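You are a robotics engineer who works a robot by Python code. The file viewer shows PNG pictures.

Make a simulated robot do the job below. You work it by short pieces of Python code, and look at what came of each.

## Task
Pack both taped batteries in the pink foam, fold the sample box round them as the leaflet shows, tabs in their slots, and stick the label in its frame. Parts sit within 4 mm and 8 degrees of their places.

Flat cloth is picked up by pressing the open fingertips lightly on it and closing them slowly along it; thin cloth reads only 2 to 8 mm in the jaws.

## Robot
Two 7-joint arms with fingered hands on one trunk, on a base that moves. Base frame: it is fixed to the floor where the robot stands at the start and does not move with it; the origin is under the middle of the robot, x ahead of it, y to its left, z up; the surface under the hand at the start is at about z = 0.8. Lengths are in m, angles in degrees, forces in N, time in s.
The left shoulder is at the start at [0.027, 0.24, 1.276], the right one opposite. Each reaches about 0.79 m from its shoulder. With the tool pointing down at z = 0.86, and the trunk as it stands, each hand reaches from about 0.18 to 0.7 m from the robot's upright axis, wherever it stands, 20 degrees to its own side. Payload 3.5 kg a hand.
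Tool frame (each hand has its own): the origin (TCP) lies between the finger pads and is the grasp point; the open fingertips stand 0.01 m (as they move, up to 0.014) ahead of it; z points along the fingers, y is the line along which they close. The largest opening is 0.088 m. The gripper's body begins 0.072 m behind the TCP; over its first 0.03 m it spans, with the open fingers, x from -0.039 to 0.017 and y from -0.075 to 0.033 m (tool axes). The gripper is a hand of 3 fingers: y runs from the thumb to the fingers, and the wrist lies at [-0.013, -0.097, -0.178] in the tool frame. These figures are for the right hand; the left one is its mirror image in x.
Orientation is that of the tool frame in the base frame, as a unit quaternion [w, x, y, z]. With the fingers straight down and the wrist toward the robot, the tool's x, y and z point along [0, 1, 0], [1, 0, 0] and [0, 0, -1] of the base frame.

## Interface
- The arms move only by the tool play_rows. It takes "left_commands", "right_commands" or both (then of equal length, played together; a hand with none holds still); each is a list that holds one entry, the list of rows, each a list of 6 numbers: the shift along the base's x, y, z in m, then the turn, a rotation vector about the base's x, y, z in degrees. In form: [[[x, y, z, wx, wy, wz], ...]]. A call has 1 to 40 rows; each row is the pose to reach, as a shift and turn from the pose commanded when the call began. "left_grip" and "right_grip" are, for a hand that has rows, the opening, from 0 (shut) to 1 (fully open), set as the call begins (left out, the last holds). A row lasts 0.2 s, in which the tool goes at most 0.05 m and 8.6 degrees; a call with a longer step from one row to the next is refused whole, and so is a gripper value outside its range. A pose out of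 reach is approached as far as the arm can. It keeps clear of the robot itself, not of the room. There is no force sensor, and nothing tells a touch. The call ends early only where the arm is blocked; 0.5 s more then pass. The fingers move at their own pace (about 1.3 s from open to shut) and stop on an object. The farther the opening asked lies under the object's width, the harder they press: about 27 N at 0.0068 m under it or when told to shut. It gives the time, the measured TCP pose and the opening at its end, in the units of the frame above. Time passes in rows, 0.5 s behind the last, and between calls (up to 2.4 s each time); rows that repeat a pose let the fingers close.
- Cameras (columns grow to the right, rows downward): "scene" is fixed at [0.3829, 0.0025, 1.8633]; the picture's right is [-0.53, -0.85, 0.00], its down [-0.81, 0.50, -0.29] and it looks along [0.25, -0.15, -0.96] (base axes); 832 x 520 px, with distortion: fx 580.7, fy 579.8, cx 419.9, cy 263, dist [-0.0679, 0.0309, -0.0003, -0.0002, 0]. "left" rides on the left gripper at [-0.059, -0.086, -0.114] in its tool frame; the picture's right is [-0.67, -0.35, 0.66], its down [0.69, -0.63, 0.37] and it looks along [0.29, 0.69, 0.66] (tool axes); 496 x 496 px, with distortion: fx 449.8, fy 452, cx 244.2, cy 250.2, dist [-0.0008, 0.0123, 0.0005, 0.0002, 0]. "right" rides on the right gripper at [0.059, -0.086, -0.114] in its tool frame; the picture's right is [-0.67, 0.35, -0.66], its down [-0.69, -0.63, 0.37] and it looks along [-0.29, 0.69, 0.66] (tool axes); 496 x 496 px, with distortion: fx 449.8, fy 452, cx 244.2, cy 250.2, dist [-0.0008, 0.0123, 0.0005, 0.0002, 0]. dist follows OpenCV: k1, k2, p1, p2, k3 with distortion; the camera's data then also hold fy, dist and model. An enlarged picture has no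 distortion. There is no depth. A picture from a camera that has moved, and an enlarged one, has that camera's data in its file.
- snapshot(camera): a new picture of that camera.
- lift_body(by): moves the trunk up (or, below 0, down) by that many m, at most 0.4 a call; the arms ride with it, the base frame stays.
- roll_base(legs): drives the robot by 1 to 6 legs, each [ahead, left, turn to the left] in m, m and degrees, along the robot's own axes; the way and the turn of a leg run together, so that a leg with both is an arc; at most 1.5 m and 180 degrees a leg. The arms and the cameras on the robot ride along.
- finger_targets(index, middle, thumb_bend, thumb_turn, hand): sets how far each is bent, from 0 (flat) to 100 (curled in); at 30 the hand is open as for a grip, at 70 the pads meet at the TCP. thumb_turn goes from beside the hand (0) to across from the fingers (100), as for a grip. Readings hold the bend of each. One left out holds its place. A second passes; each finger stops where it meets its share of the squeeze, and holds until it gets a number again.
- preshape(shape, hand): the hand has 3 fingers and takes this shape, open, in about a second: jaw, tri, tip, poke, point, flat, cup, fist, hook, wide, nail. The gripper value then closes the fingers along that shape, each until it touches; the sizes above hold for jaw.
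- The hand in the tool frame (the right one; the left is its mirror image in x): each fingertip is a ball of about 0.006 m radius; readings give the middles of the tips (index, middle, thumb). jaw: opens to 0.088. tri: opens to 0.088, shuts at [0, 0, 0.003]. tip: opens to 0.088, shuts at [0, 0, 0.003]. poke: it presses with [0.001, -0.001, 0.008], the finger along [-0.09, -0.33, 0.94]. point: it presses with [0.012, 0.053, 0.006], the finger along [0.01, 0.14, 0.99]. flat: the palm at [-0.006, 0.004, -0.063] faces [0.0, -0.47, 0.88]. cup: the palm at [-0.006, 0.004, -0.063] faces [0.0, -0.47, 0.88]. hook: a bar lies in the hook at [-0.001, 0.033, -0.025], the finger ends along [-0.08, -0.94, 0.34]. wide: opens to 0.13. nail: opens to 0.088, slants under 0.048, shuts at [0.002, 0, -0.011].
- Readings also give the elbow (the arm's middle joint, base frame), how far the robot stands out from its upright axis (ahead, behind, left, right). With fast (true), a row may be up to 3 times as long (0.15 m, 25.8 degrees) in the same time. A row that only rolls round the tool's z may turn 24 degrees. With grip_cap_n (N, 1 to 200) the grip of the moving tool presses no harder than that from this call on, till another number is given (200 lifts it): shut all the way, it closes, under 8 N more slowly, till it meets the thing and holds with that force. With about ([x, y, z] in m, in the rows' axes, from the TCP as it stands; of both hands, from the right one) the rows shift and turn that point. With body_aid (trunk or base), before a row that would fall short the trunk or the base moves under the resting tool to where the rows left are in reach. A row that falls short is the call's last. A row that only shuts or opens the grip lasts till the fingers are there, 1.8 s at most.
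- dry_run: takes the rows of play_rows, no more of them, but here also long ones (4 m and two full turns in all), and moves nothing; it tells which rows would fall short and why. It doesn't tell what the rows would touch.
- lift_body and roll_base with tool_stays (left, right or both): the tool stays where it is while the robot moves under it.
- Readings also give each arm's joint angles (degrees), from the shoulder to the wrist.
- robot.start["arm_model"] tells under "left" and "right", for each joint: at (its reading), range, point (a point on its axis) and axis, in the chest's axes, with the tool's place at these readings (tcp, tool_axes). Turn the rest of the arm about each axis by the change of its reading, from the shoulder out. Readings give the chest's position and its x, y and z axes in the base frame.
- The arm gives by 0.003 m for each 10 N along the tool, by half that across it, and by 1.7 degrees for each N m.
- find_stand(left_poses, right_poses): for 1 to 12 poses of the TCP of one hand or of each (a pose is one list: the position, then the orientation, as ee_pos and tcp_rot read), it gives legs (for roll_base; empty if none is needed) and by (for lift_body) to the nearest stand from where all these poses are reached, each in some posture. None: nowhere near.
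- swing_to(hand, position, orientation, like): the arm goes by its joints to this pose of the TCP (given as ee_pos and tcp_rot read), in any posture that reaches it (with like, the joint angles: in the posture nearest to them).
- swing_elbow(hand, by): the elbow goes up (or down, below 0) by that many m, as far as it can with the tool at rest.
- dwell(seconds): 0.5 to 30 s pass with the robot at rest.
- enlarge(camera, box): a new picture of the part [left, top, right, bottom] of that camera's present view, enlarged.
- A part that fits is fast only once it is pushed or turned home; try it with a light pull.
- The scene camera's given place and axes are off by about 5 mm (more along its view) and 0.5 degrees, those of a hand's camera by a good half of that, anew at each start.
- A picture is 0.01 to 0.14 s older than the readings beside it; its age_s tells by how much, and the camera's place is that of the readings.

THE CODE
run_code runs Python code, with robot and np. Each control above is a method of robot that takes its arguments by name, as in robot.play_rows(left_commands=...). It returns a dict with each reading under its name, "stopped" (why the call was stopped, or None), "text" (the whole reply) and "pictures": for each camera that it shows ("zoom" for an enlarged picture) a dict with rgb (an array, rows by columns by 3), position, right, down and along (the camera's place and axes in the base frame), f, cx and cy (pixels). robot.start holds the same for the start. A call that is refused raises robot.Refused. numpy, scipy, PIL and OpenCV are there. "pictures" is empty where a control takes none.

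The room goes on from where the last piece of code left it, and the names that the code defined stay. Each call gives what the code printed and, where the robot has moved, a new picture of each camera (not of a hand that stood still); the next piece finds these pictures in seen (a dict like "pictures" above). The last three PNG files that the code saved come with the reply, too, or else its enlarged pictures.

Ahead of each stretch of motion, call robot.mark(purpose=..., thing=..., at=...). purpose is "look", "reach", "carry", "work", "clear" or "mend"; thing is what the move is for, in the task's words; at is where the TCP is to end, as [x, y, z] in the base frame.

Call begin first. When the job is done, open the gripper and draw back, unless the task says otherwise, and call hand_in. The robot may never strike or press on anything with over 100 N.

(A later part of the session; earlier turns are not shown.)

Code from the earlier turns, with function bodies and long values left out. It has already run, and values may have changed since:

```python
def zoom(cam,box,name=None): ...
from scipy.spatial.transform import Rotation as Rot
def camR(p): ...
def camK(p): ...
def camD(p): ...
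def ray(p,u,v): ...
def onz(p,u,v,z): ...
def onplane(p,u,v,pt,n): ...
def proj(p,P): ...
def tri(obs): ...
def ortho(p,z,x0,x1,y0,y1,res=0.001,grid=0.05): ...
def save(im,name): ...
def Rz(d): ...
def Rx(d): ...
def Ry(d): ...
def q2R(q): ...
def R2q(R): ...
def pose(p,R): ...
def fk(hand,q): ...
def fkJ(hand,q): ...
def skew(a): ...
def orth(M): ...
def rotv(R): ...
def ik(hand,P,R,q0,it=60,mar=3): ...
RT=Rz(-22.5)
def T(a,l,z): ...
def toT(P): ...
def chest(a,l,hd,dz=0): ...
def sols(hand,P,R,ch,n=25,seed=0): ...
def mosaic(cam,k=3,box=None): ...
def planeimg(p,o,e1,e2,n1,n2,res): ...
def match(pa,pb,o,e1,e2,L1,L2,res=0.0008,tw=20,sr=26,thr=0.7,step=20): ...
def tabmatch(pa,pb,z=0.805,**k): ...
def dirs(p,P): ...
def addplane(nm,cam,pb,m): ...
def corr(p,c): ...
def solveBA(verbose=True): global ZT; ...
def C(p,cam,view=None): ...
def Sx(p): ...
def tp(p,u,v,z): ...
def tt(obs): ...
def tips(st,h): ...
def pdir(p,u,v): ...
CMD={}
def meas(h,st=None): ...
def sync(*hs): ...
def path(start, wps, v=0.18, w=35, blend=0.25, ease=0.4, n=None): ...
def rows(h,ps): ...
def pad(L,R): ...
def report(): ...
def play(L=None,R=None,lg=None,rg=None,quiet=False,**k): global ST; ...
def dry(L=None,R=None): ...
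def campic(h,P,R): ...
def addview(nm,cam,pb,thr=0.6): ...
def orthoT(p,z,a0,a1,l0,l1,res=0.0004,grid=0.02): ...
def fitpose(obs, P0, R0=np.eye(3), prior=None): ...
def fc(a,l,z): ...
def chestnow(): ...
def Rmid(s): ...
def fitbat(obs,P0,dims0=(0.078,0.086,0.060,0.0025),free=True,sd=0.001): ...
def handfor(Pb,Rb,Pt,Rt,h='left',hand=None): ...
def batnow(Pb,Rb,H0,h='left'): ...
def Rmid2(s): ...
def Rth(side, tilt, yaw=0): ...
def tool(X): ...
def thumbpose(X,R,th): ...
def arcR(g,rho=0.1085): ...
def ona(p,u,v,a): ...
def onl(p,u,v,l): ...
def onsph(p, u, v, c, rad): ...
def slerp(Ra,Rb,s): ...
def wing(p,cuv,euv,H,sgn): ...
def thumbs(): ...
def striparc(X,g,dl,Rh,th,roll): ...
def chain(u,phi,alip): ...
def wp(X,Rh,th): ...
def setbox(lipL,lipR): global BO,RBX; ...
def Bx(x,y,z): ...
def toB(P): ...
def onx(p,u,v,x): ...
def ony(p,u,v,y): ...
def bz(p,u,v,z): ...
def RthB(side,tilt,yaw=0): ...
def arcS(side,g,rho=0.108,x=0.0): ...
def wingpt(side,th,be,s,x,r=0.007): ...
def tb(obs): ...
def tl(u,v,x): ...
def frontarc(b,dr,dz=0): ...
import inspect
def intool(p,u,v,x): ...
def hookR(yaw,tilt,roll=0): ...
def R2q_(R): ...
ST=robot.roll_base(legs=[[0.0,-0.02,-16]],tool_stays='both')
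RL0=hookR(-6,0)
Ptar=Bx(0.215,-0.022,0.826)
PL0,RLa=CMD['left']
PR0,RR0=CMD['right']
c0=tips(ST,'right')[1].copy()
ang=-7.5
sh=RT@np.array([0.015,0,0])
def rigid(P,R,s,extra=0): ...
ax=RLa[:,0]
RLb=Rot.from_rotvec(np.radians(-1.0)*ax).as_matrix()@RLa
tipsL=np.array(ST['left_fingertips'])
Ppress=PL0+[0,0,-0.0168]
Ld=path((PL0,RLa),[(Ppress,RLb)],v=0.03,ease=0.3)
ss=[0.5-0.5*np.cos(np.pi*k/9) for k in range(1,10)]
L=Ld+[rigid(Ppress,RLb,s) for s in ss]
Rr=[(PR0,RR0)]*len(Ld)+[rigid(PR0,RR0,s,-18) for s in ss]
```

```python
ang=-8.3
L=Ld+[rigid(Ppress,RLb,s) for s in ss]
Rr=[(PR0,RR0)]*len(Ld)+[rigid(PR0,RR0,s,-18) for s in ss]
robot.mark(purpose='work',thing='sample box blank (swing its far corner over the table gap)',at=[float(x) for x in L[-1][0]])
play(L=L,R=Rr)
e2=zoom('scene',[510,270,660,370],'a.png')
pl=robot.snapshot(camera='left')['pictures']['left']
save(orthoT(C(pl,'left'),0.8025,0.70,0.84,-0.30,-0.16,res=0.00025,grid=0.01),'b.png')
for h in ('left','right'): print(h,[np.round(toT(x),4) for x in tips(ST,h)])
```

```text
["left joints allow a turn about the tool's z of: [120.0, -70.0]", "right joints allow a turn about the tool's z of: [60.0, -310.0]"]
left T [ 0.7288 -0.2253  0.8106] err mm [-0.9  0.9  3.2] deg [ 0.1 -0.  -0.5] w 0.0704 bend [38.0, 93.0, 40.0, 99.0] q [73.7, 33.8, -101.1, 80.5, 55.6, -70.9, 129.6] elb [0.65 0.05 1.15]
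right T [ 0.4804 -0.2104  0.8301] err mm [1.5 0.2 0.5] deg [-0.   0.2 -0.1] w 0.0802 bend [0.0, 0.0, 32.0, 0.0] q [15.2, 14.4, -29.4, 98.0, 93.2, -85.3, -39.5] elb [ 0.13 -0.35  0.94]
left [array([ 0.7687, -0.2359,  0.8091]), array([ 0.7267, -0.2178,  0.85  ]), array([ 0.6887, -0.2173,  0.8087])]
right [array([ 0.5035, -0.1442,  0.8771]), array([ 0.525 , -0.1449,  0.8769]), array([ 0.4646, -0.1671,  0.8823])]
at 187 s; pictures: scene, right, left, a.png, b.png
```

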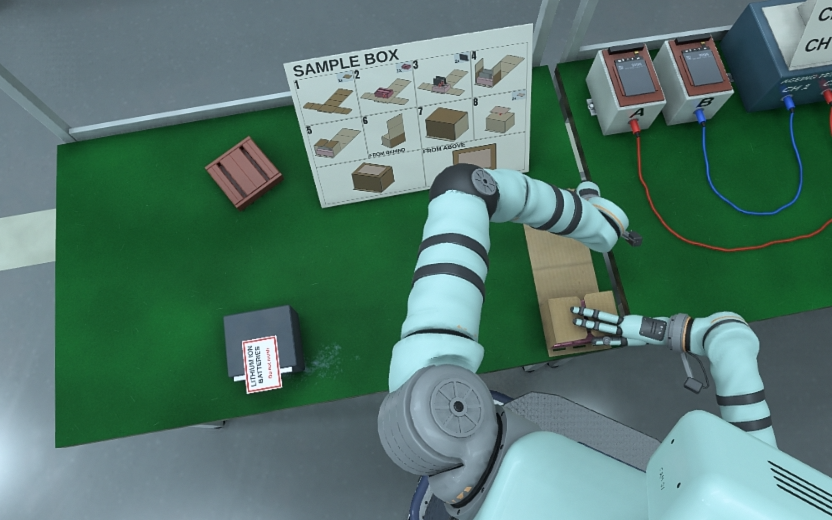

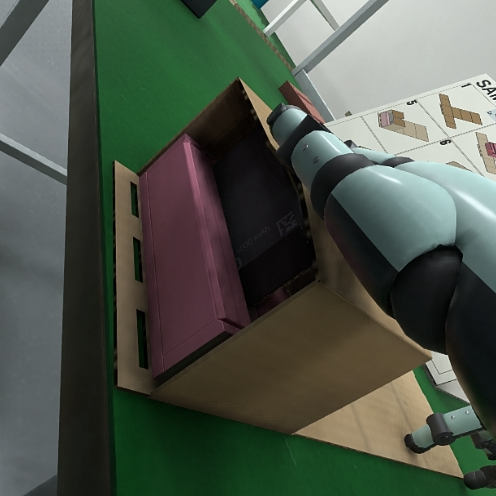

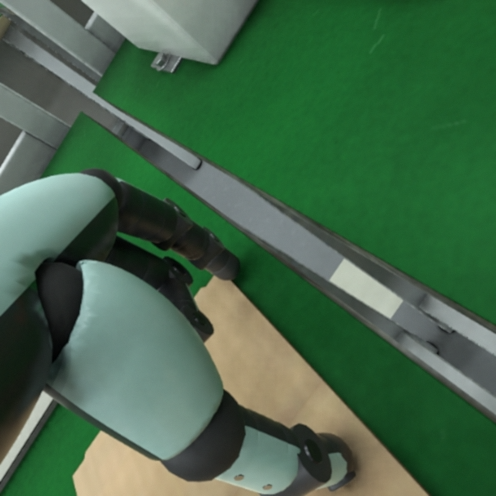

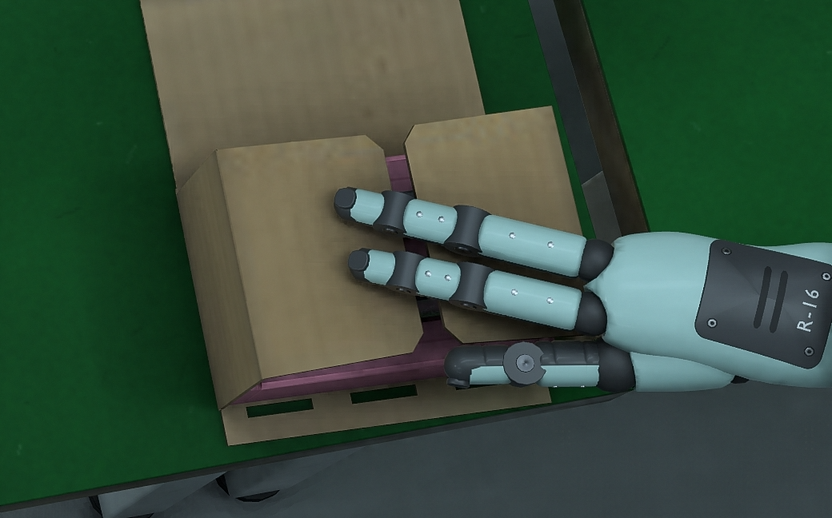

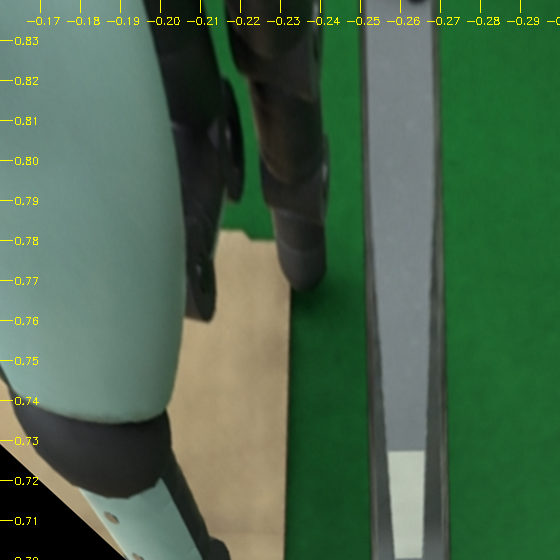

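```python
ixO=np.array([-0.0001,0.0412,0.0021])
PL0,RLa=CMD['left'];PR0,RR0=CMD['right']
Rr=path((PR0,RR0),[(PR0+RT@[-0.018,-0.002,0],RR0)],v=0.04,ease=0.3)
def ixp(a,l,z,R=RLa): return thumbpose(T(a,l,z),R,ixO)
print(toT(PL0+RLa@ixO))
L1=path((PL0,RLa),[(PL0+[0,0,0.014],RLa,0.06),ixp(0.762,-0.112,0.821)+(0.16,),ixp(0.762,-0.102,0.812)+(0.05,),ixp(0.762,-0.102,0.805)+(0.03,)],blend=0.15,ease=0.3)
L2=path(L1[-1],[ixp(0.767,-0.1430,0.805)],v=0.04,ease=0.3)
L=[(PL0,RLa)]*(len(Rr)-1)+L1+L2
for P,R in L: print(np.round(toT(P+R@ixO),4))
print(robot.dry_run(left_commands=rows('left',pad(L,Rr)[0]),right_commands=rows('right',pad(L,Rr)[1]))['text'][:200])
```

```text
[ 0.7697 -0.2364  0.8059]
[ 0.7697 -0.2364  0.8059]
[ 0.7697 -0.2364  0.8059]
[ 0.7697 -0.2364  0.8059]
[ 0.7697 -0.2364  0.8091]
[ 0.7695 -0.2333  0.8174]
[ 0.7681 -0.211   0.8201]
[ 0.7663 -0.1819  0.8204]
[ 0.7645 -0.1527  0.8206]
[ 0.7628 -0.1243  0.8207]
[ 0.762  -0.1082  0.8172]
[ 0.762  -0.1027  0.8114]
[ 0.762  -0.102   0.8066]
[ 0.762 -0.102  0.805]
[ 0.7623 -0.1044  0.805 ]
[ 0.7631 -0.1112  0.805 ]
[ 0.764  -0.1187  0.805 ]
[ 0.765  -0.1263  0.805 ]
[ 0.7659 -0.1338  0.805 ]
[ 0.7667 -0.1406  0.805 ]
[ 0.767 -0.143  0.805]
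every row is in reach
left fingertips at the last pose, as now bent (base frame): [[0.654, -0.424, 0.807], [0.622, -0.392, 0.847], [0.588, -0.376, 0.805]]
right fingertips at the last pose, as now ben
at 187 s; pictures: scene
```

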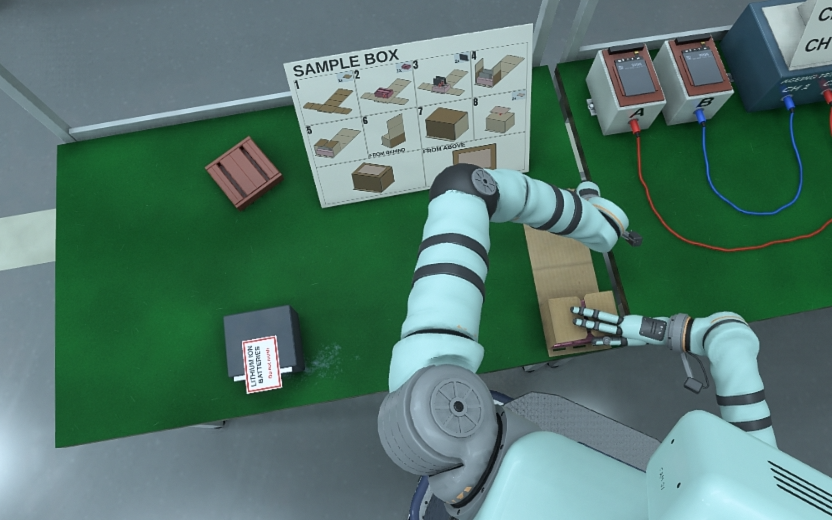

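```python
robot.mark(purpose='mend',thing='sample box blank (push its far corner over the table gap)',at=[float(x) for x in L[-1][0]])
play(L=L,R=Rr)
e2=zoom('scene',[510,270,660,370],'a.png')
pl=robot.snapshot(camera='left')['pictures']['left']
save(orthoT(C(pl,'left'),0.8025,0.70,0.84,-0.30,-0.12,res=0.00025,grid=0.01),'b.png')
for h in ('left','right'): print(h,[np.round(toT(x),4) for x in tips(ST,h)])
```

```text
["left joints allow a turn about the tool's z of: [170.0, -40.0]", "right joints allow a turn about the tool's z of: [60.0, -300.0]"]
left T [ 0.7266 -0.1316  0.809 ] err mm [-0.5  1.3  2.5] deg [ 0.1 -0.2 -0.2] w 0.0705 bend [39.0, 93.0, 38.0, 100.0] q [70.4, 48.9, -103.6, 98.1, 46.8, -72.4, 136.2] elb [0.67 0.13 1.17]
right T [ 0.4613 -0.2122  0.8303] err mm [0.4 0.4 0.7] deg [ 0.1  0.2 -0.2] w 0.0802 bend [0.0, 0.0, 32.0, 0.0] q [12.0, 15.6, -28.6, 101.7, 93.5, -86.5, -39.1] elb [ 0.12 -0.35  0.94]
left [array([ 0.7665, -0.1418,  0.8076]), array([ 0.7243, -0.124 ,  0.8483]), array([ 0.686 , -0.1201,  0.8069])]
right [array([ 0.4841, -0.1474,  0.8766]), array([ 0.5061, -0.1471,  0.8761]), array([ 0.4457, -0.1691,  0.8825])]
at 192 s; pictures: scene, right, left, a.png, b.png
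```

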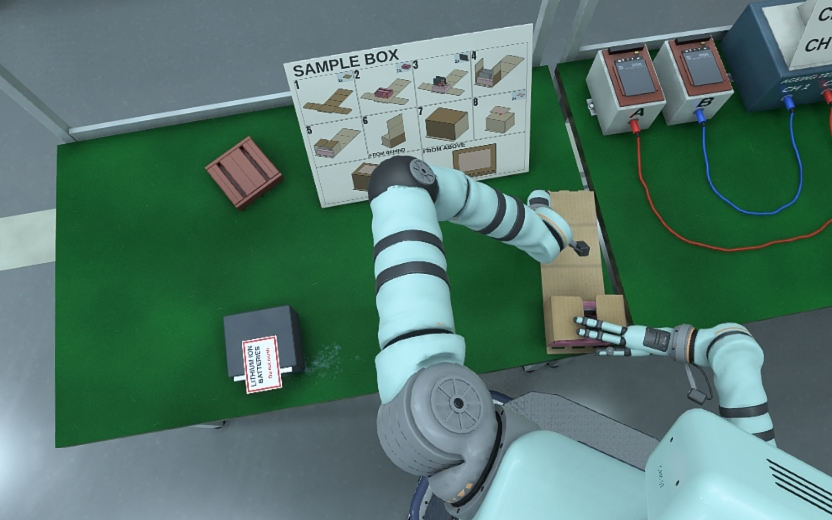

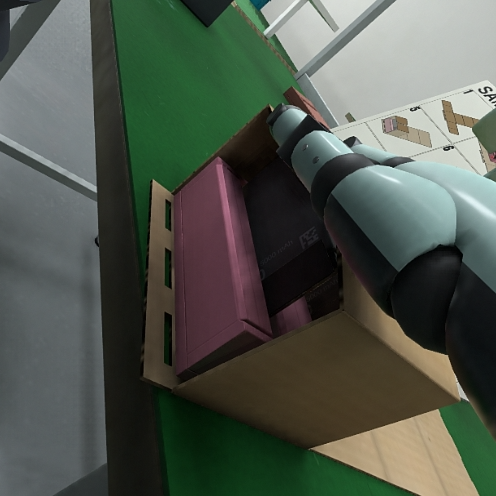

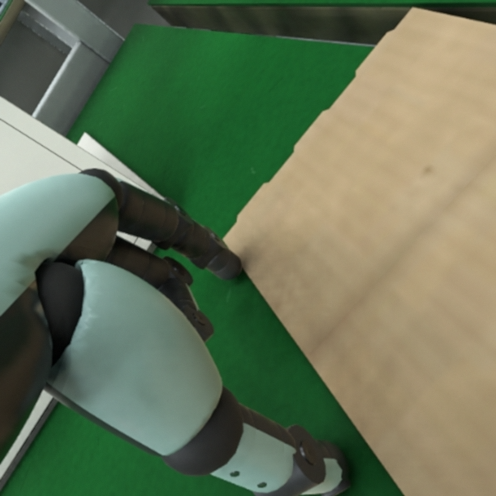

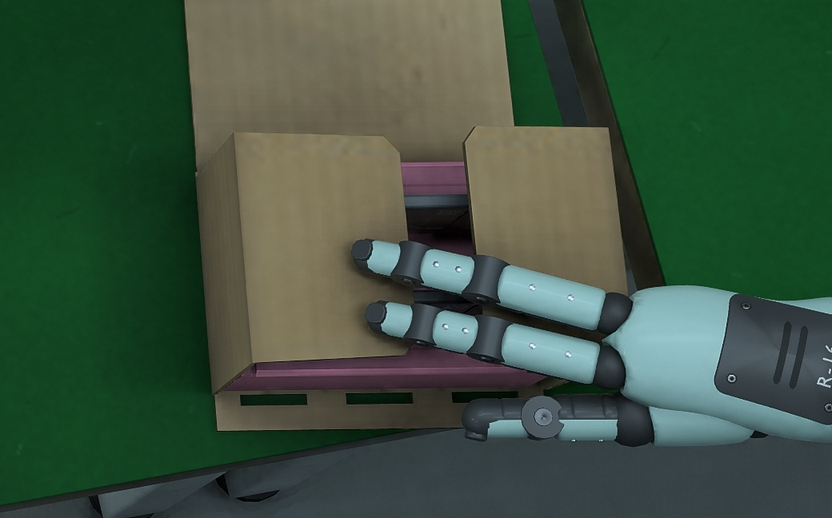

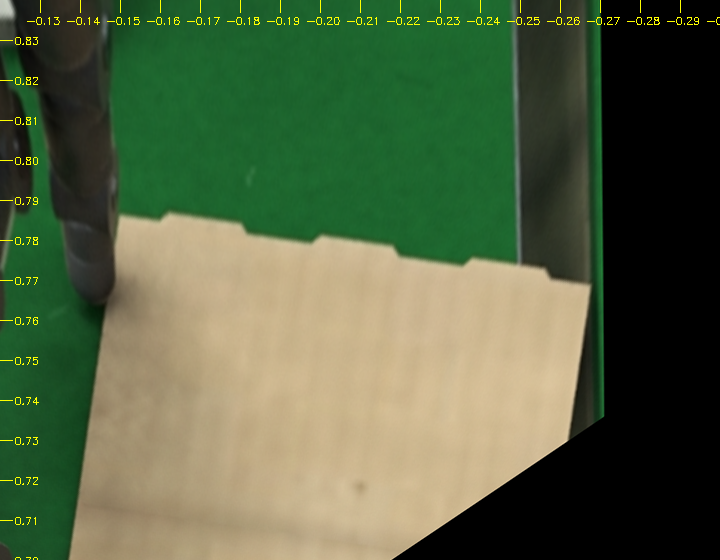

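```python
E2=Sx(e2)
setbox(tp(E2,217,430,0.8032),tp(E2,217,430,0.8032)+Rz(-8.9)@[0,-0.118,0])
print('far corners pred',toT(Bx(0.2697,-0.059,0)),toT(Bx(0.2697,0.059,0)))
print('slots',[np.round(bz(E2,u,v,0.8032),4) for u,v in [(241,394),(241,406),(307,405),(347,404),(413,403),(452,403)]])
print('flaps',[np.round(bz(E2,u,v,0.8735),4) for u,v in [(234,133),(252,362),(400,151),(464,141),(608,128),(476,127)]])
print('R tips',[np.round(toB(x),4) for x in tips(ST,'right')])
RH0=hookR(-6,0)
ixN=np.array([-0.001,0.0218,-0.0103])
Pab=thumbpose(T(0.782,-0.259,0.838),RH0,ixN)
PL0,RLa=CMD['left']
L=path((PL0,RLa),[(PL0+RT@[0,0.004,0.022],RLa,0.08),Pab],v=0.16,blend=0.25)
print(len(L),robot.dry_run(left_commands=rows('left',L))['text'][:200])
Ptest=thumbpose(T(0.782,-0.259,0.7955),RH0,ixN)
print(robot.dry_run(left_commands=rows('left',L+[Ptest]))['text'][:200])
```

```text
box centre [ 0.5076 -0.169   0.    ] yaw -8.89999999999999
far corners pred [ 0.7649 -0.2691  0.    ] [ 0.7832 -0.1525  0.    ]
slots [array([-0.0399,  0.0496,  0.8032]), array([-0.0442,  0.0499,  0.8032]), array([-0.0439,  0.0262,  0.8032]), array([-0.0436,  0.0119,  0.8032]), array([-0.0433, -0.0117,  0.8032]), array([-0.0434, -0.0257,  0.8032])]
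flaps [array([0.0391, 0.0615, 0.8735]), array([-0.0399,  0.0608,  0.8735]), array([0.0326, 0.0051, 0.8735]), array([ 0.0361, -0.0172,  0.8735]), array([ 0.0405, -0.067 ,  0.8735]), array([ 0.041 , -0.0217,  0.8735])]
R tips [array([-0.0265,  0.0178,  0.8766]), array([-0.0049,  0.0215,  0.8761]), array([-0.0612, -0.0096,  0.8825])]
8 every row is in reach
left fingertips at the last pose, as now bent (base frame): [[0.641, -0.546, 0.828], [0.605, -0.518, 0.868], [0.568, -0.505, 0.827]]
every row is in reach
left fingertips at the last pose, as now bent (base frame): [[0.641, -0.546, 0.785], [0.605, -0.518, 0.826], [0.568, -0.505, 0.785]]
at 192 s; pictures: scene
```

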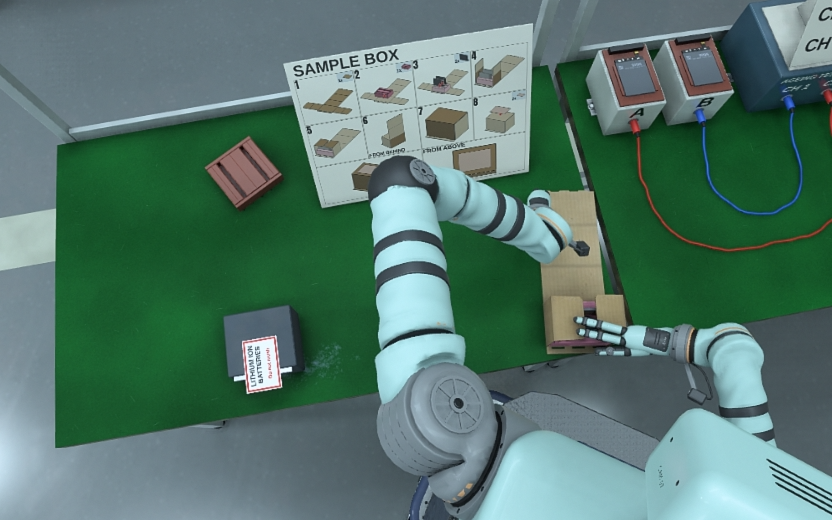

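```python
robot.mark(purpose='reach',thing='sample box lid strip (far corner over the gap)',at=[float(x) for x in Pab[0]])
play(L=L,lg=0.36,quiet=True)
print(ST['left_fingertips'],ST['left_bend'])
ST=robot.finger_targets(hand='left',thumb_bend=32,thumb_turn=0)
print(ST['left_fingertips'],ST['left_bend'])
report()
pl=robot.snapshot(camera='left')['pictures']['left']
save(orthoT(C(pl,'left'),0.8025,0.70,0.84,-0.30,-0.12,res=0.00025,grid=0.01),'b.png')
for h in ('left','right'): print(h,[np.round(toT(x),4) for x in tips(ST,h)])
```

```text
["left joints allow a turn about the tool's z of: [60.0, -40.0]"]
[[-0.0009, 0.022, -0.0099], [0.0066, -0.0031, -0.0398], [-0.0022, -0.0229, -0.0113]] [65.0, 93.0, 46.0, 100.0]
[[-0.0009, 0.022, -0.0099], [0.0066, -0.0031, -0.0398], [-0.0098, -0.0389, 0.0012]] [65.0, 93.0, 34.0, 97.0]
left T [ 0.7599 -0.2545  0.8291] err mm [-0.5  1.3  1.4] deg [ 0.1 -0.4 -0.2] w 0.0475 bend [65.0, 93.0, 34.0, 97.0] q [76.2, 27.5, -98.3, 67.0, 65.5, -73.2, 126.4] elb [0.63 0.01 1.16]
right T [ 0.4612 -0.2126  0.8303] err mm [ 0.3 -0.   0.7] deg [ 0.1  0.1 -0.3] w 0.0802 bend [0.0, 0.0, 32.0, 0.0] q [11.8, 15.6, -28.6, 101.5, 93.4, -86.4, -39.4] elb [ 0.11 -0.35  0.94]
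left [array([ 0.7816, -0.2577,  0.8391]), array([ 0.7573, -0.2477,  0.8689]), array([ 0.7202, -0.26  ,  0.8276])]
right [array([ 0.4841, -0.1479,  0.8766]), array([ 0.506 , -0.1476,  0.8762]), array([ 0.4456, -0.1694,  0.8825])]
at 195 s; pictures: scene, left, b.png
```

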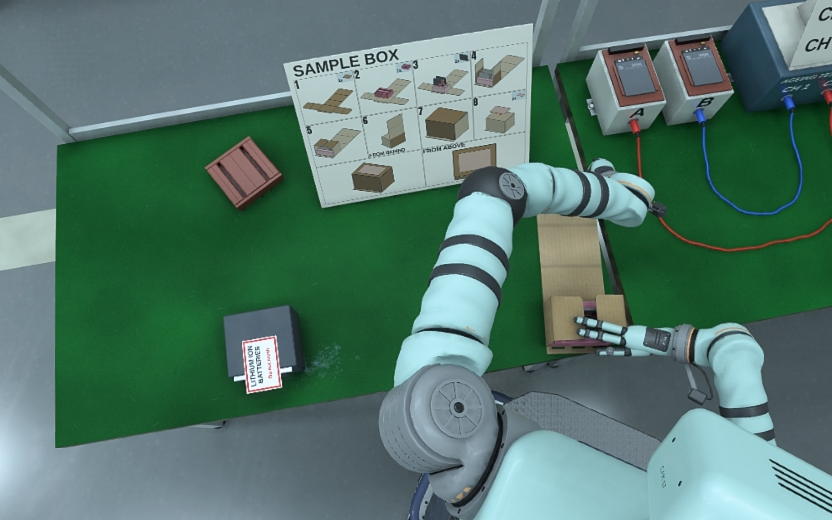

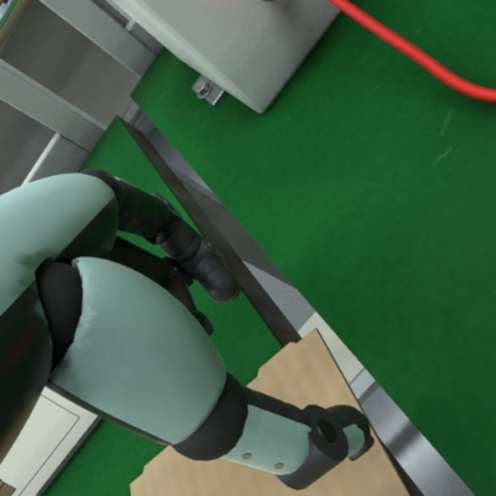

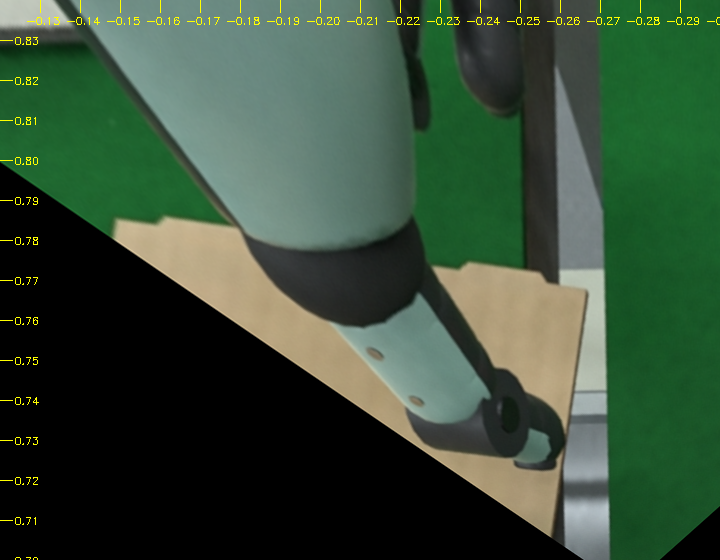

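```python
print(ST['text'])
s=robot.snapshot(camera='left');print(s['text']);print({k:v for k,v in s.items() if k not in('pictures','text')})
save(s['pictures']['left']['rgb'],'a.png')
```

```text
clock: 195.3
left_ee_pos: [0.6047, -0.5259, 0.8291]
left_tcp_rot: [0.002, 0.86, 0.51, 0.003]
left_width: 0.0475
left_shape: fingers
left_bend: [65.0, 93.0, 34.0, 97.0]
left_fingertips: [[-0.0009, 0.022, -0.0099], [0.0066, -0.0031, -0.0398], [-0.0098, -0.0389, 0.0012]]
left_joint angles: [76.2, 27.5, -98.3, 67.0, 65.5, -73.2, 126.4]
left_elbow: [0.5915, -0.2294, 1.1598]
right_ee_pos: [0.3447, -0.3729, 0.8303]
right_tcp_rot: [0.073, 0.419, 0.891, 0.158]
right_width: 0.0802
right_shape: flat
right_bend: [0.0, 0.0, 32.0, 0.0]
right_fingertips: [[0.0101, 0.0797, -0.0202], [-0.0092, 0.0894, -0.0163], [0.0341, 0.0469, -0.0384]]
right_joint angles: [11.8, 15.6, -28.6, 101.5, 93.4, -86.4, -39.4]
right_elbow: [-0.0281, -0.366, 0.9393]
trunk travel left (down, up): [-0.305, 0.149]
robot x, y, heading: [0.1669, -0.1081, -56.1]
stands out: [0.641, 0.264, 0.36, 0.373]
chest position: [0.1628, -0.1032, 1.2296]
chest axes: [[0.5576, -0.8277, -0.0631], [0.8294, 0.5587, 0.0001], [0.0352, -0.0523, 0.998]]
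taken
{'stopped': None, 'taken': ''}
at 195 s; pictures: a.png
```

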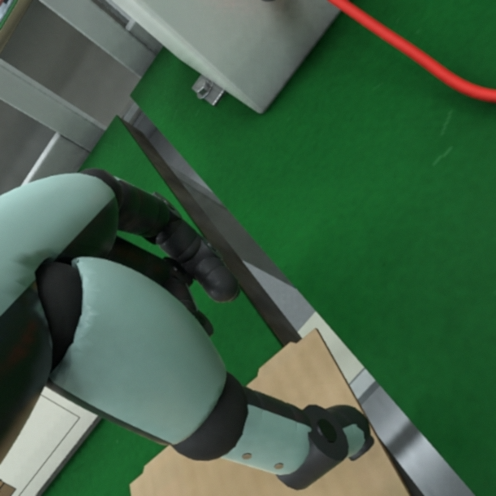

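```python
ST=robot.finger_targets(hand='left',thumb_turn=0)
print(ST['left_fingertips'],ST['left_bend'],ST['stopped'])
print([l for l in ST['text'].split('\n') if not any(l.startswith(s) for s in ('clock','left_','right_','trunk','robot x','stands','chest'))])
```

```text
[[-0.0009, 0.022, -0.0099], [0.0066, -0.0031, -0.0398], [-0.0374, -0.0484, -0.0041]] [65.0, 93.0, 33.0, 69.0] None
[]
at 197 s; pictures: scene, left
```

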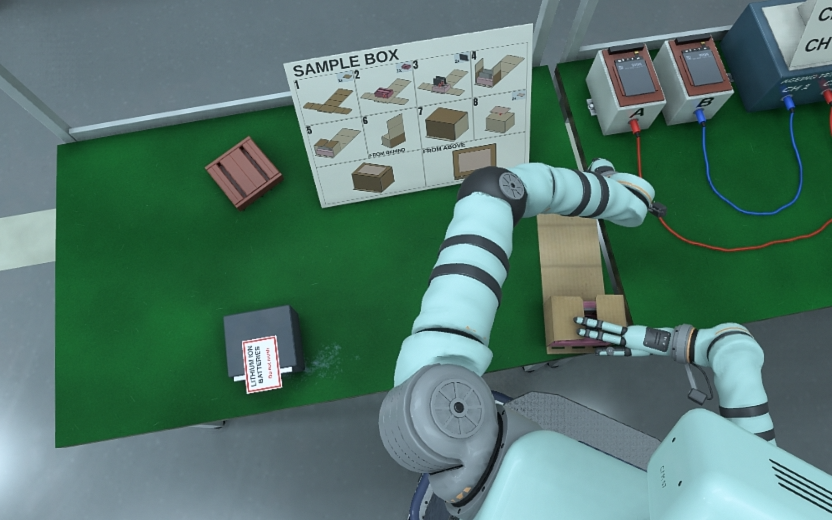

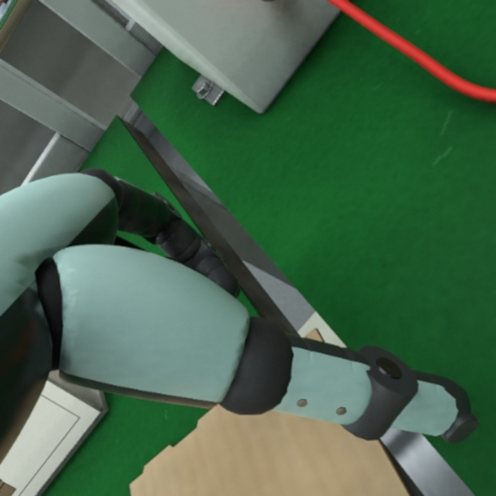

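```python
d=robot.dry_run(left_commands=[[[0,0,0,0,0,0]]]);print(d['text'])
print(np.round(tips(ST,'left'),3))
print(CMD['left'][0],meas('left')[0])
```

```text
every row is in reach
left fingertips at the last pose, as now bent (base frame): [[0.624, -0.537, 0.839], [0.605, -0.518, 0.869], [0.544, -0.535, 0.833]]
[[ 0.623 -0.537  0.839]
 [ 0.605 -0.519  0.869]
 [ 0.544 -0.536  0.833]]
[ 0.6047 -0.5273  0.8277] [ 0.6046 -0.5259  0.8291]
at 197 s; pictures: scene
```

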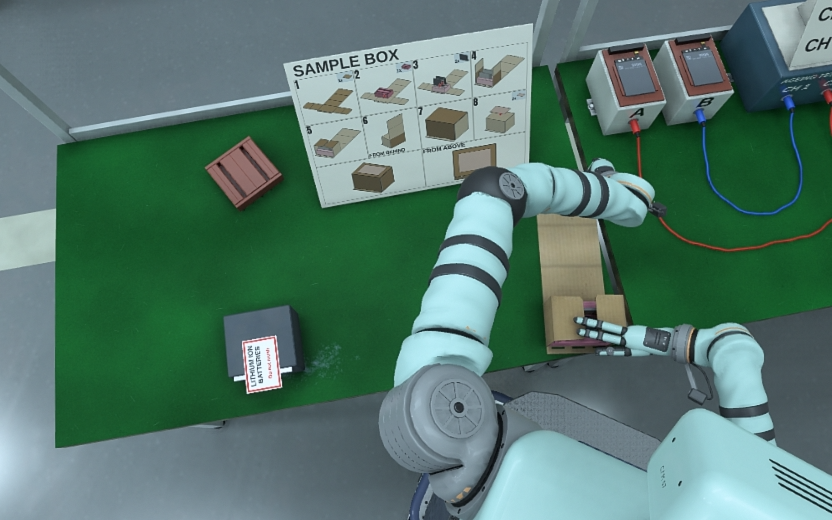

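```python
ST=robot.finger_targets(hand='left',thumb_bend=0)
print(ST['left_fingertips'],ST['left_bend'],ST['stopped'])
print([np.round(toT(x),4) for x in tips(ST,'left')])
```

```text
[[-0.0009, 0.022, -0.0099], [0.0066, -0.0031, -0.0398], [-0.0683, -0.0578, -0.0334]] [65.0, 93.0, 2.0, 41.0] None
[array([ 0.7815, -0.2578,  0.8391]), array([ 0.7572, -0.2477,  0.8689]), array([ 0.6948, -0.3163,  0.8619])]
at 198 s; pictures: scene, right, left
```

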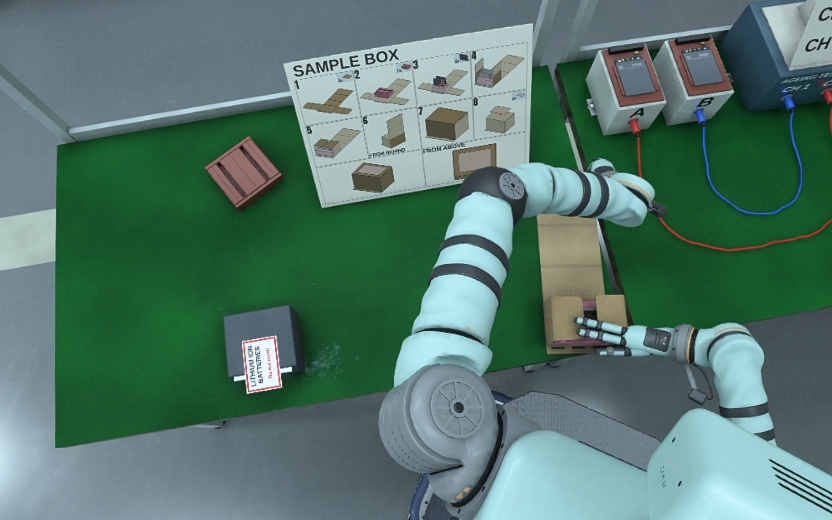

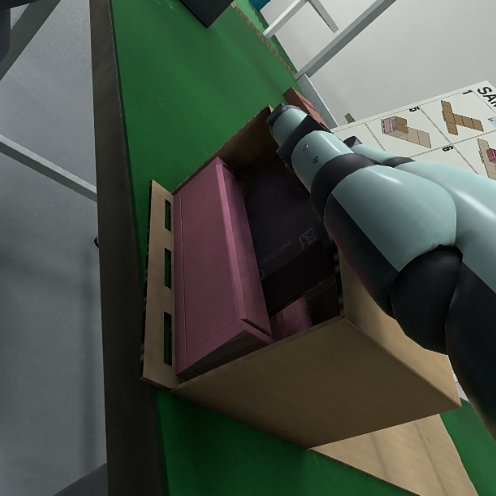

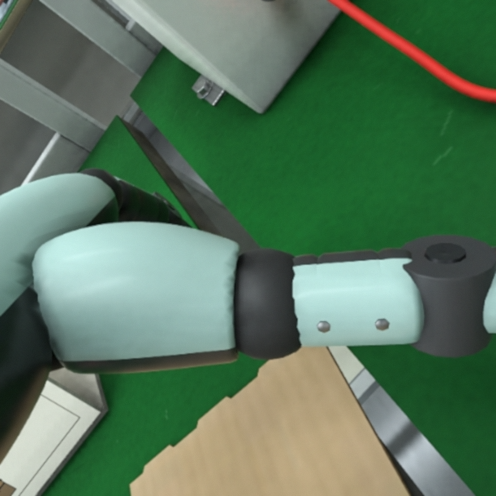

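```python
from scipy.optimize import fsolve
LB,LL,LF=0.0735,0.0835,0.0717
HBK=np.array([0.041,0.8024]);KC=0.2;YD=np.radians(20)
WT=0.45*0.118*9.81*np.array([LB,LL,LF])
def Mof(th,mx):
    mx=max(mx,th);st=0.6*max(0,mx-YD);return KC*(th-st)
def chainpts(th):
    ph=np.cumsum(th);P=[HBK.copy()]
    for l_,f in zip((LB,LL,LF),ph): P.append(P[-1]+l_*np.array([np.cos(f),np.sin(f)]))
    return np.array(P),ph
def cross2(a,b): return a[0]*b[1]-a[1]*b[0]
def solveN(N,seg,s,mx=(0,0,0),g=None,Tn=0):
    def res(th):
        P,ph=chainpts(th);u=np.array([np.cos(ph[seg]),np.sin(ph[seg])]);n=np.array([-u[1],u[0]]);X=P[seg]+s*u;out=[]
        for i in range(3):
            m=cross2(X-P[i],N*n+Tn*u) if i<=seg else 0
            for j in range(i,3): m+=cross2((P[j]+P[j+1])/2-P[i],[0,-WT[j]])
            out.append(m-Mof(th[i],mx[i]))
        return out
    th=fsolve(res,g if g is not None else [0.1,0.1,0.1]);P,ph=chainpts(th)
    u=np.array([np.cos(ph[seg]),np.sin(ph[seg])]);n=np.array([-u[1],u[0]])
    return th,P[seg]+s*u-0.0069*n
g=None;UP=[]
for N in [0.07,0.1,0.15,0.2,0.25,0.3,0.35,0.4,0.45,0.5,0.55,0.6,0.65,0.7,0.75,0.8]:
    d=min(0.013,0.002+0.05*(N-0.06))
    th,X=solveN(N,2,LF-d,g=g);g=th;UP.append((N,th,X));print(N,np.round(np.degrees(th),1),np.round(X,4),round(d,4))
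mx=UP[-2][1]
for N in [0.6,0.45,0.3,0.15,0.05,0]:
    th,X=solveN(N,2,LF-0.013,mx=mx,g=g);print('back',N,np.round(np.degrees(th),1),np.round(X,4))
```

```text
0.07 [0.6 1.3 1. ] [0.2674 0.8026] 0.0025
0.1 [2.5 2.5 1.6] [0.2656 0.814 ] 0.004
0.15 [5.7 4.6 2.4] [0.2614 0.8322] 0.0065
0.2 [8.7 6.6 3.2] [0.2558 0.8491] 0.009
0.25 [11.7  8.6  4. ] [0.249  0.8646] 0.0115
0.3 [14.6 10.6  4.7] [0.242  0.8799] 0.013
0.35 [17.7 12.7  5.6] [0.2346 0.8958] 0.013
0.4 [21.8 14.8  6.4] [0.2239 0.9145] 0.013
0.45 [29.6 17.   7.3] [0.2023 0.9429] 0.013
0.5 [37.4 19.3  8.2] [0.1763 0.9672] 0.013
0.55 [44.6 24.1  9.2] [0.1429 0.9877] 0.013
0.6 [50.8 30.  10.1] [0.1066 1.0006] 0.013
0.65 [56.3 35.8 11. ] [0.072  1.0057] 0.013
0.7 [60.9 41.5 11.9] [0.0407 1.0045] 0.013
0.75 [64.6 47.1 12.8] [0.0139 0.9986] 0.013
0.8 [67.5 52.5 13.7] [-0.0082  0.9898] 0.013
back 0.6 [58.2 40.8 10.2] [0.0539 1.005 ]
back 0.45 [50.6 34.4  7.6] [0.0991 1.0014]
back 0.3 [42.1 27.9  4.9] [0.1459 0.9851]
back 0.15 [33.  21.3  2.3] [0.1894 0.9555]
back 0.05 [26.6 17.   0.6] [0.214 0.929]
back 0 [23.4 14.9 -0.3] [0.2245 0.9141]
at 198 s; pictures: none, as the robot has not moved
```

```python
ixN=np.array([-0.0009,0.022,-0.0099])
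def hk(X,yaw,tilt,v=None):
    p=thumbpose(X,hookR(yaw,tilt),ixN);return p+((v,) if v else ())
print(toB(T(0.7695,-0.2605,0.7945)))
La=path(CMD['left'],[hk(T(0.781,-0.2605,0.812),-6,0,0.06),hk(T(0.781,-0.2605,0.7945),-6,0,0.03)],blend=0.1,ease=0.3)
Lb=path(La[-1],[hk(T(0.7700,-0.2605,0.7948),-6,0,0.025),hk(T(0.7675,-0.2600,0.803),-6,1,0.025),hk(Bx(0.2665,-0.049,0.814),-7,3,0.04),hk(Bx(0.262,-0.047,0.8322),-9,6,0.06),hk(Bx(0.2565,-0.045,0.849),-11,8,0.07),hk(Bx(0.250,-0.043,0.8646),-13,8,0.07)],blend=0.1,ease=0.3)
L=La+Lb
for P,R in L: print(np.round(toT(P+R@ixN),4),np.round(toB(P+R@ixN),4))
d=robot.dry_run(left_commands=rows('left',L))['text'];print(d[:200])
if d.startswith('every'):
    robot.mark(purpose='work',thing='sample box lid strip (hook and lift its far end)',at=[float(x) for x in L[-1][0]])
    play(L=L)
    e3=zoom('scene',[480,150,680,370],'a.png')
    print([np.round(toB(x),4) for x in tips(ST,'left')])
```

```text
[ 0.2729 -0.0498  0.7945]
[ 0.782  -0.2591  0.8341] [ 0.2851 -0.0465  0.8341]
[ 0.7816 -0.2598  0.8241] [ 0.2847 -0.0472  0.8241]
[ 0.7811 -0.2604  0.8133] [ 0.2843 -0.0479  0.8133]
[ 0.781  -0.2605  0.8068] [ 0.2843 -0.048   0.8068]
[ 0.781  -0.2605  0.8012] [ 0.2843 -0.048   0.8012]
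[ 0.781  -0.2605  0.7963] [ 0.2843 -0.048   0.7963]
[ 0.781  -0.2605  0.7945] [ 0.2843 -0.048   0.7945]
[ 0.7795 -0.2605  0.7945] [ 0.2828 -0.0483  0.7945]
[ 0.7753 -0.2605  0.7947] [ 0.2786 -0.0489  0.7947]
[ 0.7708 -0.2605  0.795 ] [ 0.2742 -0.0496  0.795 ]
[ 0.7689 -0.2603  0.7985] [ 0.2723 -0.0497  0.7985]
[ 0.7675 -0.26    0.8029] [ 0.2708 -0.0496  0.8029]
[ 0.7651 -0.2593  0.8092] [ 0.2684 -0.0493  0.8092]
[ 0.7627 -0.2583  0.8168] [ 0.2658 -0.0487  0.8168]
[ 0.7603 -0.2568  0.827 ] [ 0.2633 -0.0476  0.827 ]
[ 0.7573 -0.255   0.8381] [ 0.2601 -0.0463  0.8381]
[ 0.7536 -0.253   0.85  ] [ 0.256  -0.0449  0.85  ]
[ 0.7494 -0.2509  0.8608] [ 0.2516 -0.0435  0.8608]
[ 0.7479 -0.2502  0.8646] [ 0.25   -0.043   0.8646]
every row is in reach
left fingertips at the last pose, as now bent (base frame): [[0.595, -0.516, 0.867], [0.583, -0.498, 0.9], [0.494, -0.529, 0.903]]
["left joints allow a turn about the tool's z of: [50.0, -70.0]"]
left T [ 0.7268 -0.2422  0.8595] err mm [1.3 1.9 1.6] deg [ 0.1 -0.1  0. ] w 0.1107 bend [62.0, 93.0, 5.0, 0.0] q [78.4, 35.2, -95.3, 79.5, 73.3, -73.5, 118.2] elb [0.65 0.04 1.18]
right T [ 0.4614 -0.2133  0.8302] err mm [ 0.5 -0.6  0.6] deg [ 0.1  0.2 -0.2] w 0.0002 bend [0.0, 0.0, 32.0, 0.0] q [11.8, 15.6, -28.6, 101.5, 93.5, -86.5, -39.5] elb [ 0.11 -0.35  0.94]
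[array([ 0.2527, -0.0409,  0.8659]), array([ 0.2308, -0.032 ,  0.8994]), array([ 0.1953, -0.126 ,  0.9377])]
at 203 s; pictures: scene, left, a.png
```

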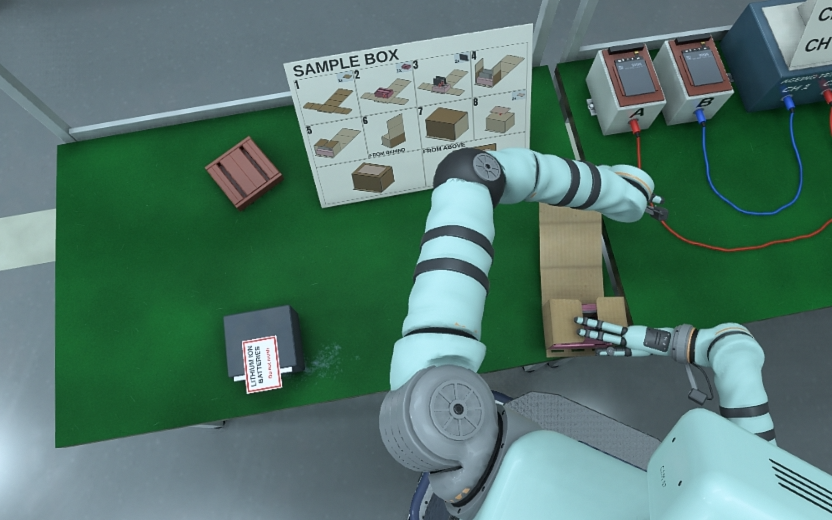

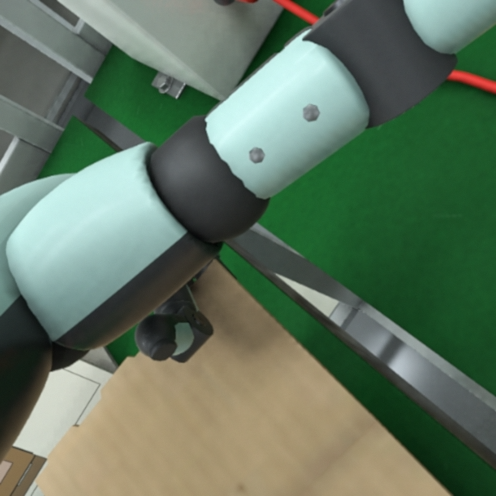

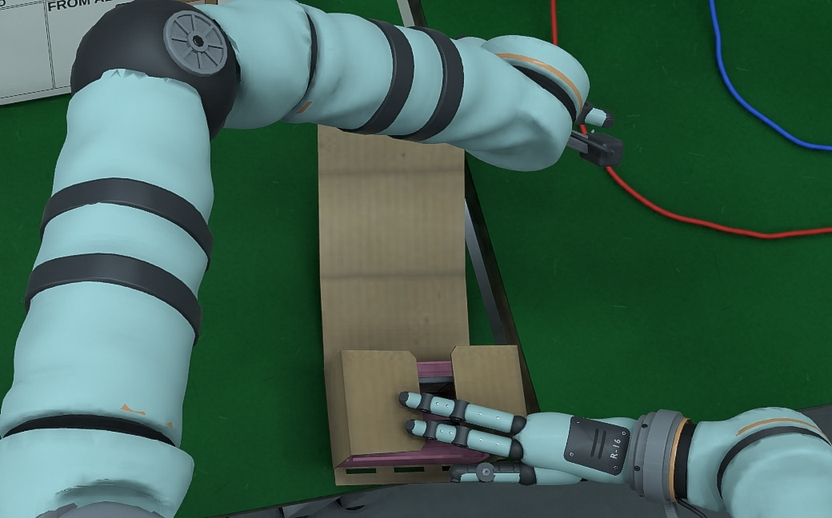

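```python
e2=zoom('scene',[510,270,660,370],'a.png')
pr=robot.snapshot(camera='right')['pictures']['right'];pl=robot.snapshot(camera='left')['pictures']['left']
z1=zoom('left',[90,220,290,420])
save(np.hstack([pr['rgb'],z1['rgb']]),'b.png')
E3=Sx(e3)
for uv in [(318,172),(464,172),(321,277),(467,275)]: print(np.round(ony(E3,*uv,0.059 if uv[0]<400 else -0.059),4))
```

```text
[0.2015 0.059  0.81  ]
[ 0.1965 -0.059   0.8218]
[0.1143 0.059  0.7949]
[ 0.113  -0.059   0.8038]
at 203 s; pictures: a.png, b.png
```

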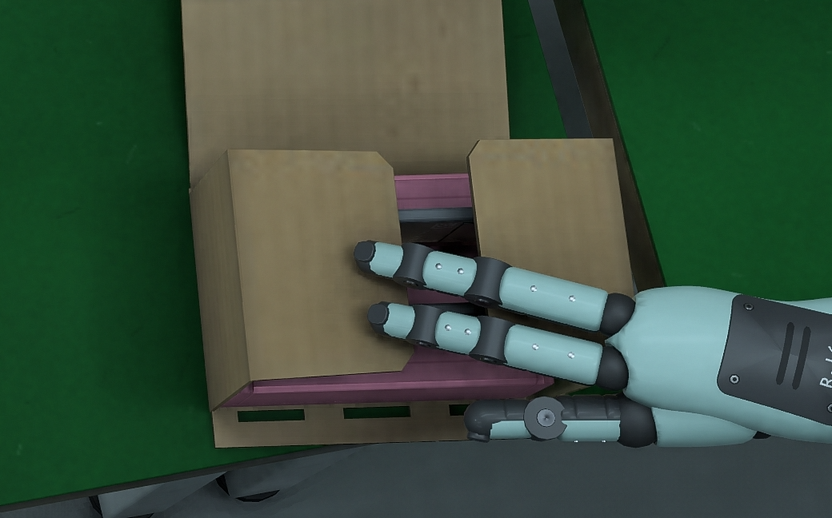

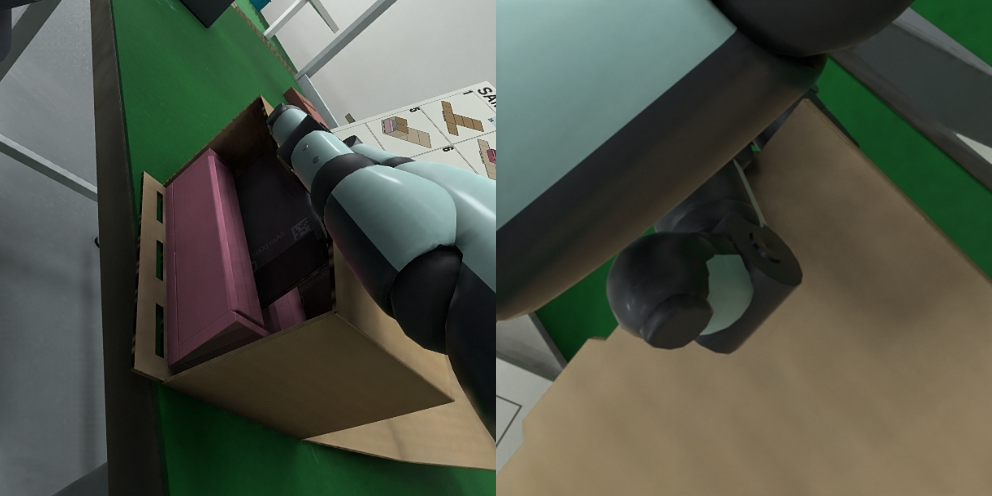

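```python
E2=Sx(e2)
def setbox2(p1,p2,loc1):
    # p1: table coords of a point with box coords loc1; p2: another point further right on the same x line
    global BO,RBX
    d=np.array(p1[:2])-np.array(p2[:2]);yaw=np.degrees(np.arctan2(-d[0],d[1]));Rb_=Rz(yaw)
    c=np.array([p1[0],p1[1],0])-Rb_@[loc1[0],loc1[1],0];BO=RT@c;RBX=RT@Rb_;print('box centre',np.round(c,4),'yaw',round(yaw,2))
setbox2(tp(E2,215,447,0.8032),tp(E2,465,441,0.8032),(-0.0528,0.059))
PRc=C(pr,'right');Z1c=C(z1,'left');PLc=C(pl,'left')
print('corner FR',np.round(ony(Z1c,313,99,-0.059),4))
print('left-cam right edge',[np.round(ony(PLc,*uv,-0.059),4) for uv in [(218,260),(300,345),(400,445),(445,490)]])
print('right-cam right edge',[np.round(ony(PRc,*uv,-0.059),4) for uv in [(303,438),(385,459),(440,465),(495,470)]])
print('right wall top front',np.round(onx(PRc,334,312,-0.04),4),'rear',np.round(onx(PRc,454,401,0.04),4),'left wall top',np.round(onx(PRc,262,97,-0.04),4))
print('lip R',np.round(bz(PRc,133,369,0.8032),4),'lip L',np.round(bz(PRc,143,172,0.8032),4))
print('flaps',[np.round(bz(E2,u,v,0.8735),4) for u,v in [(228,150),(250,380),(393,167),(468,156),(613,139)]])
for h in ('left','right'): print(h,[np.round(toB(x),4) for x in tips(ST,h)])
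```

```text
box centre [ 0.5032 -0.1661  0.    ] yaw -7.67
corner FR [ 0.2601 -0.059   0.8725]
left-cam right edge [array([ 0.2603, -0.059 ,  0.8714]), array([ 0.2219, -0.059 ,  0.8581]), array([ 0.1845, -0.059 ,  0.8425]), array([ 0.1697, -0.059 ,  0.8363])]
right-cam right edge [array([ 0.0385, -0.059 ,  0.8043]), array([ 0.0955, -0.059 ,  0.814 ]), array([ 0.1323, -0.059 ,  0.8276]), array([ 0.1725, -0.059 ,  0.8438])]
right wall top front [-0.04   -0.072   0.8695] rear [ 0.04   -0.0713  0.8695] left wall top [-0.04    0.0562  0.8716]
lip R [-0.0533 -0.0594  0.8032] lip L [-0.054   0.0552  0.8032]
flaps [array([0.0392, 0.0609, 0.8735]), array([-0.0399,  0.0605,  0.8735]), array([0.0319, 0.005 , 0.8735]), array([ 0.0351, -0.0211,  0.8735]), array([ 0.0399, -0.0714,  0.8735])]
left [array([ 0.2565, -0.0487,  0.8659]), array([ 0.2348, -0.0393,  0.8994]), array([ 0.1973, -0.1325,  0.9377])]
right [array([-0.0203,  0.0161,  0.8775]), array([0.0002, 0.0181, 0.8749]), array([-0.0564, -0.0116,  0.8824])]
at 203 s; pictures: none, as the robot has not moved
```

```python
g=None;ARC=[]
for N,d in [(0.3,0.009),(0.35,0.010),(0.4,0.011),(0.43,0.0115),(0.46,0.012),(0.5,0.013),(0.54,0.014),(0.58,0.015),(0.62,0.0155),(0.66,0.016),(0.70,0.0165),(0.73,0.017)]:
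    th,X=solveN(N,2,LF-d,g=g);g=th;ARC.append((N,th,X+[0.002,0]))
print(np.round(toB(CMD['left'][0]+CMD['left'][1]@ixN),4),np.degrees(ARC[-1][1]),ARC[-1][2])
def arcpath(yawE,tiltE,rollE=0):
    w=[]
    for i,(N,th,X) in enumerate(ARC):
        f=(np.degrees(th.sum())-24)/(np.degrees(ARC[-1][1].sum())-24)
        w.append(thumbpose(Bx(X[0],-0.0505,X[1]),hookR(-13+(yawE+13)*f,8+(tiltE-8)*f,rollE*f),ixN))
    return path(CMD['left'],w,v=0.11,blend=0.2,ease=0.5)
for o in [(-30,0,0),(-35,5,-15),(-20,5,-25),(-45,-5,0)]:
    L=arcpath(*o);W=toT(L[-1][0]+L[-1][1]@[0.013,-0.097,-0.178])
    ss_=sols('left',L[-1][0],L[-1][1],chestnow(),8)
    print(o,len(L),np.round(W,3),robot.dry_run(left_commands=rows('left',L))['text'][:300].split('left fingertips')[0],[(np.round(q),np.round(e,2)) for m,q,e in ss_[:2]])
```

```text
[ 0.2538 -0.0507  0.8646] [62.722  42.7391 11.614 ] [0.0357 1.0001]
(-30, 0, 0) 16 [ 0.436 -0.149  1.168] every row is in reach
 [(array([  59.,   28.,  -64.,  130.,   92., -153.,  157.]), array([0.62, 0.06, 1.09])), (array([  19.,  -10.,  -35.,  128.,   37., -153.,   92.]), array([0.39, 0.03, 0.95]))]
(-35, 5, -15) 16 [ 0.481 -0.113  1.168] every row is in reach
 [(array([ 15., -11., -24., 132., 114., 145., 148.]), array([0.38, 0.04, 0.95])), (array([  15.,  -11.,  -24.,  132.,   49., -145.,   83.]), array([0.38, 0.04, 0.95]))]
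(-20, 5, -25) 16 [ 0.464 -0.103  1.155] every row is in reach
 [(array([  10.,  -11.,  -27.,  135.,   35., -132.,   90.]), array([0.36, 0.06, 0.94])), (array([  13.,   -6.,  -29.,  135.,   41., -134.,   98.]), array([0.39, 0.07, 0.94]))]
(-45, -5, 0) 16 [ 0.447 -0.117  1.157] every row is in reach
 [(array([ 15.,  -4., -34., 134., 114., 135., 148.]), array([0.4 , 0.06, 0.94])), (array([  17.,   -2.,  -35.,  134.,   37., -136.,   73.]), array([0.42, 0.07, 0.94]))]
at 203 s; pictures: scene
```

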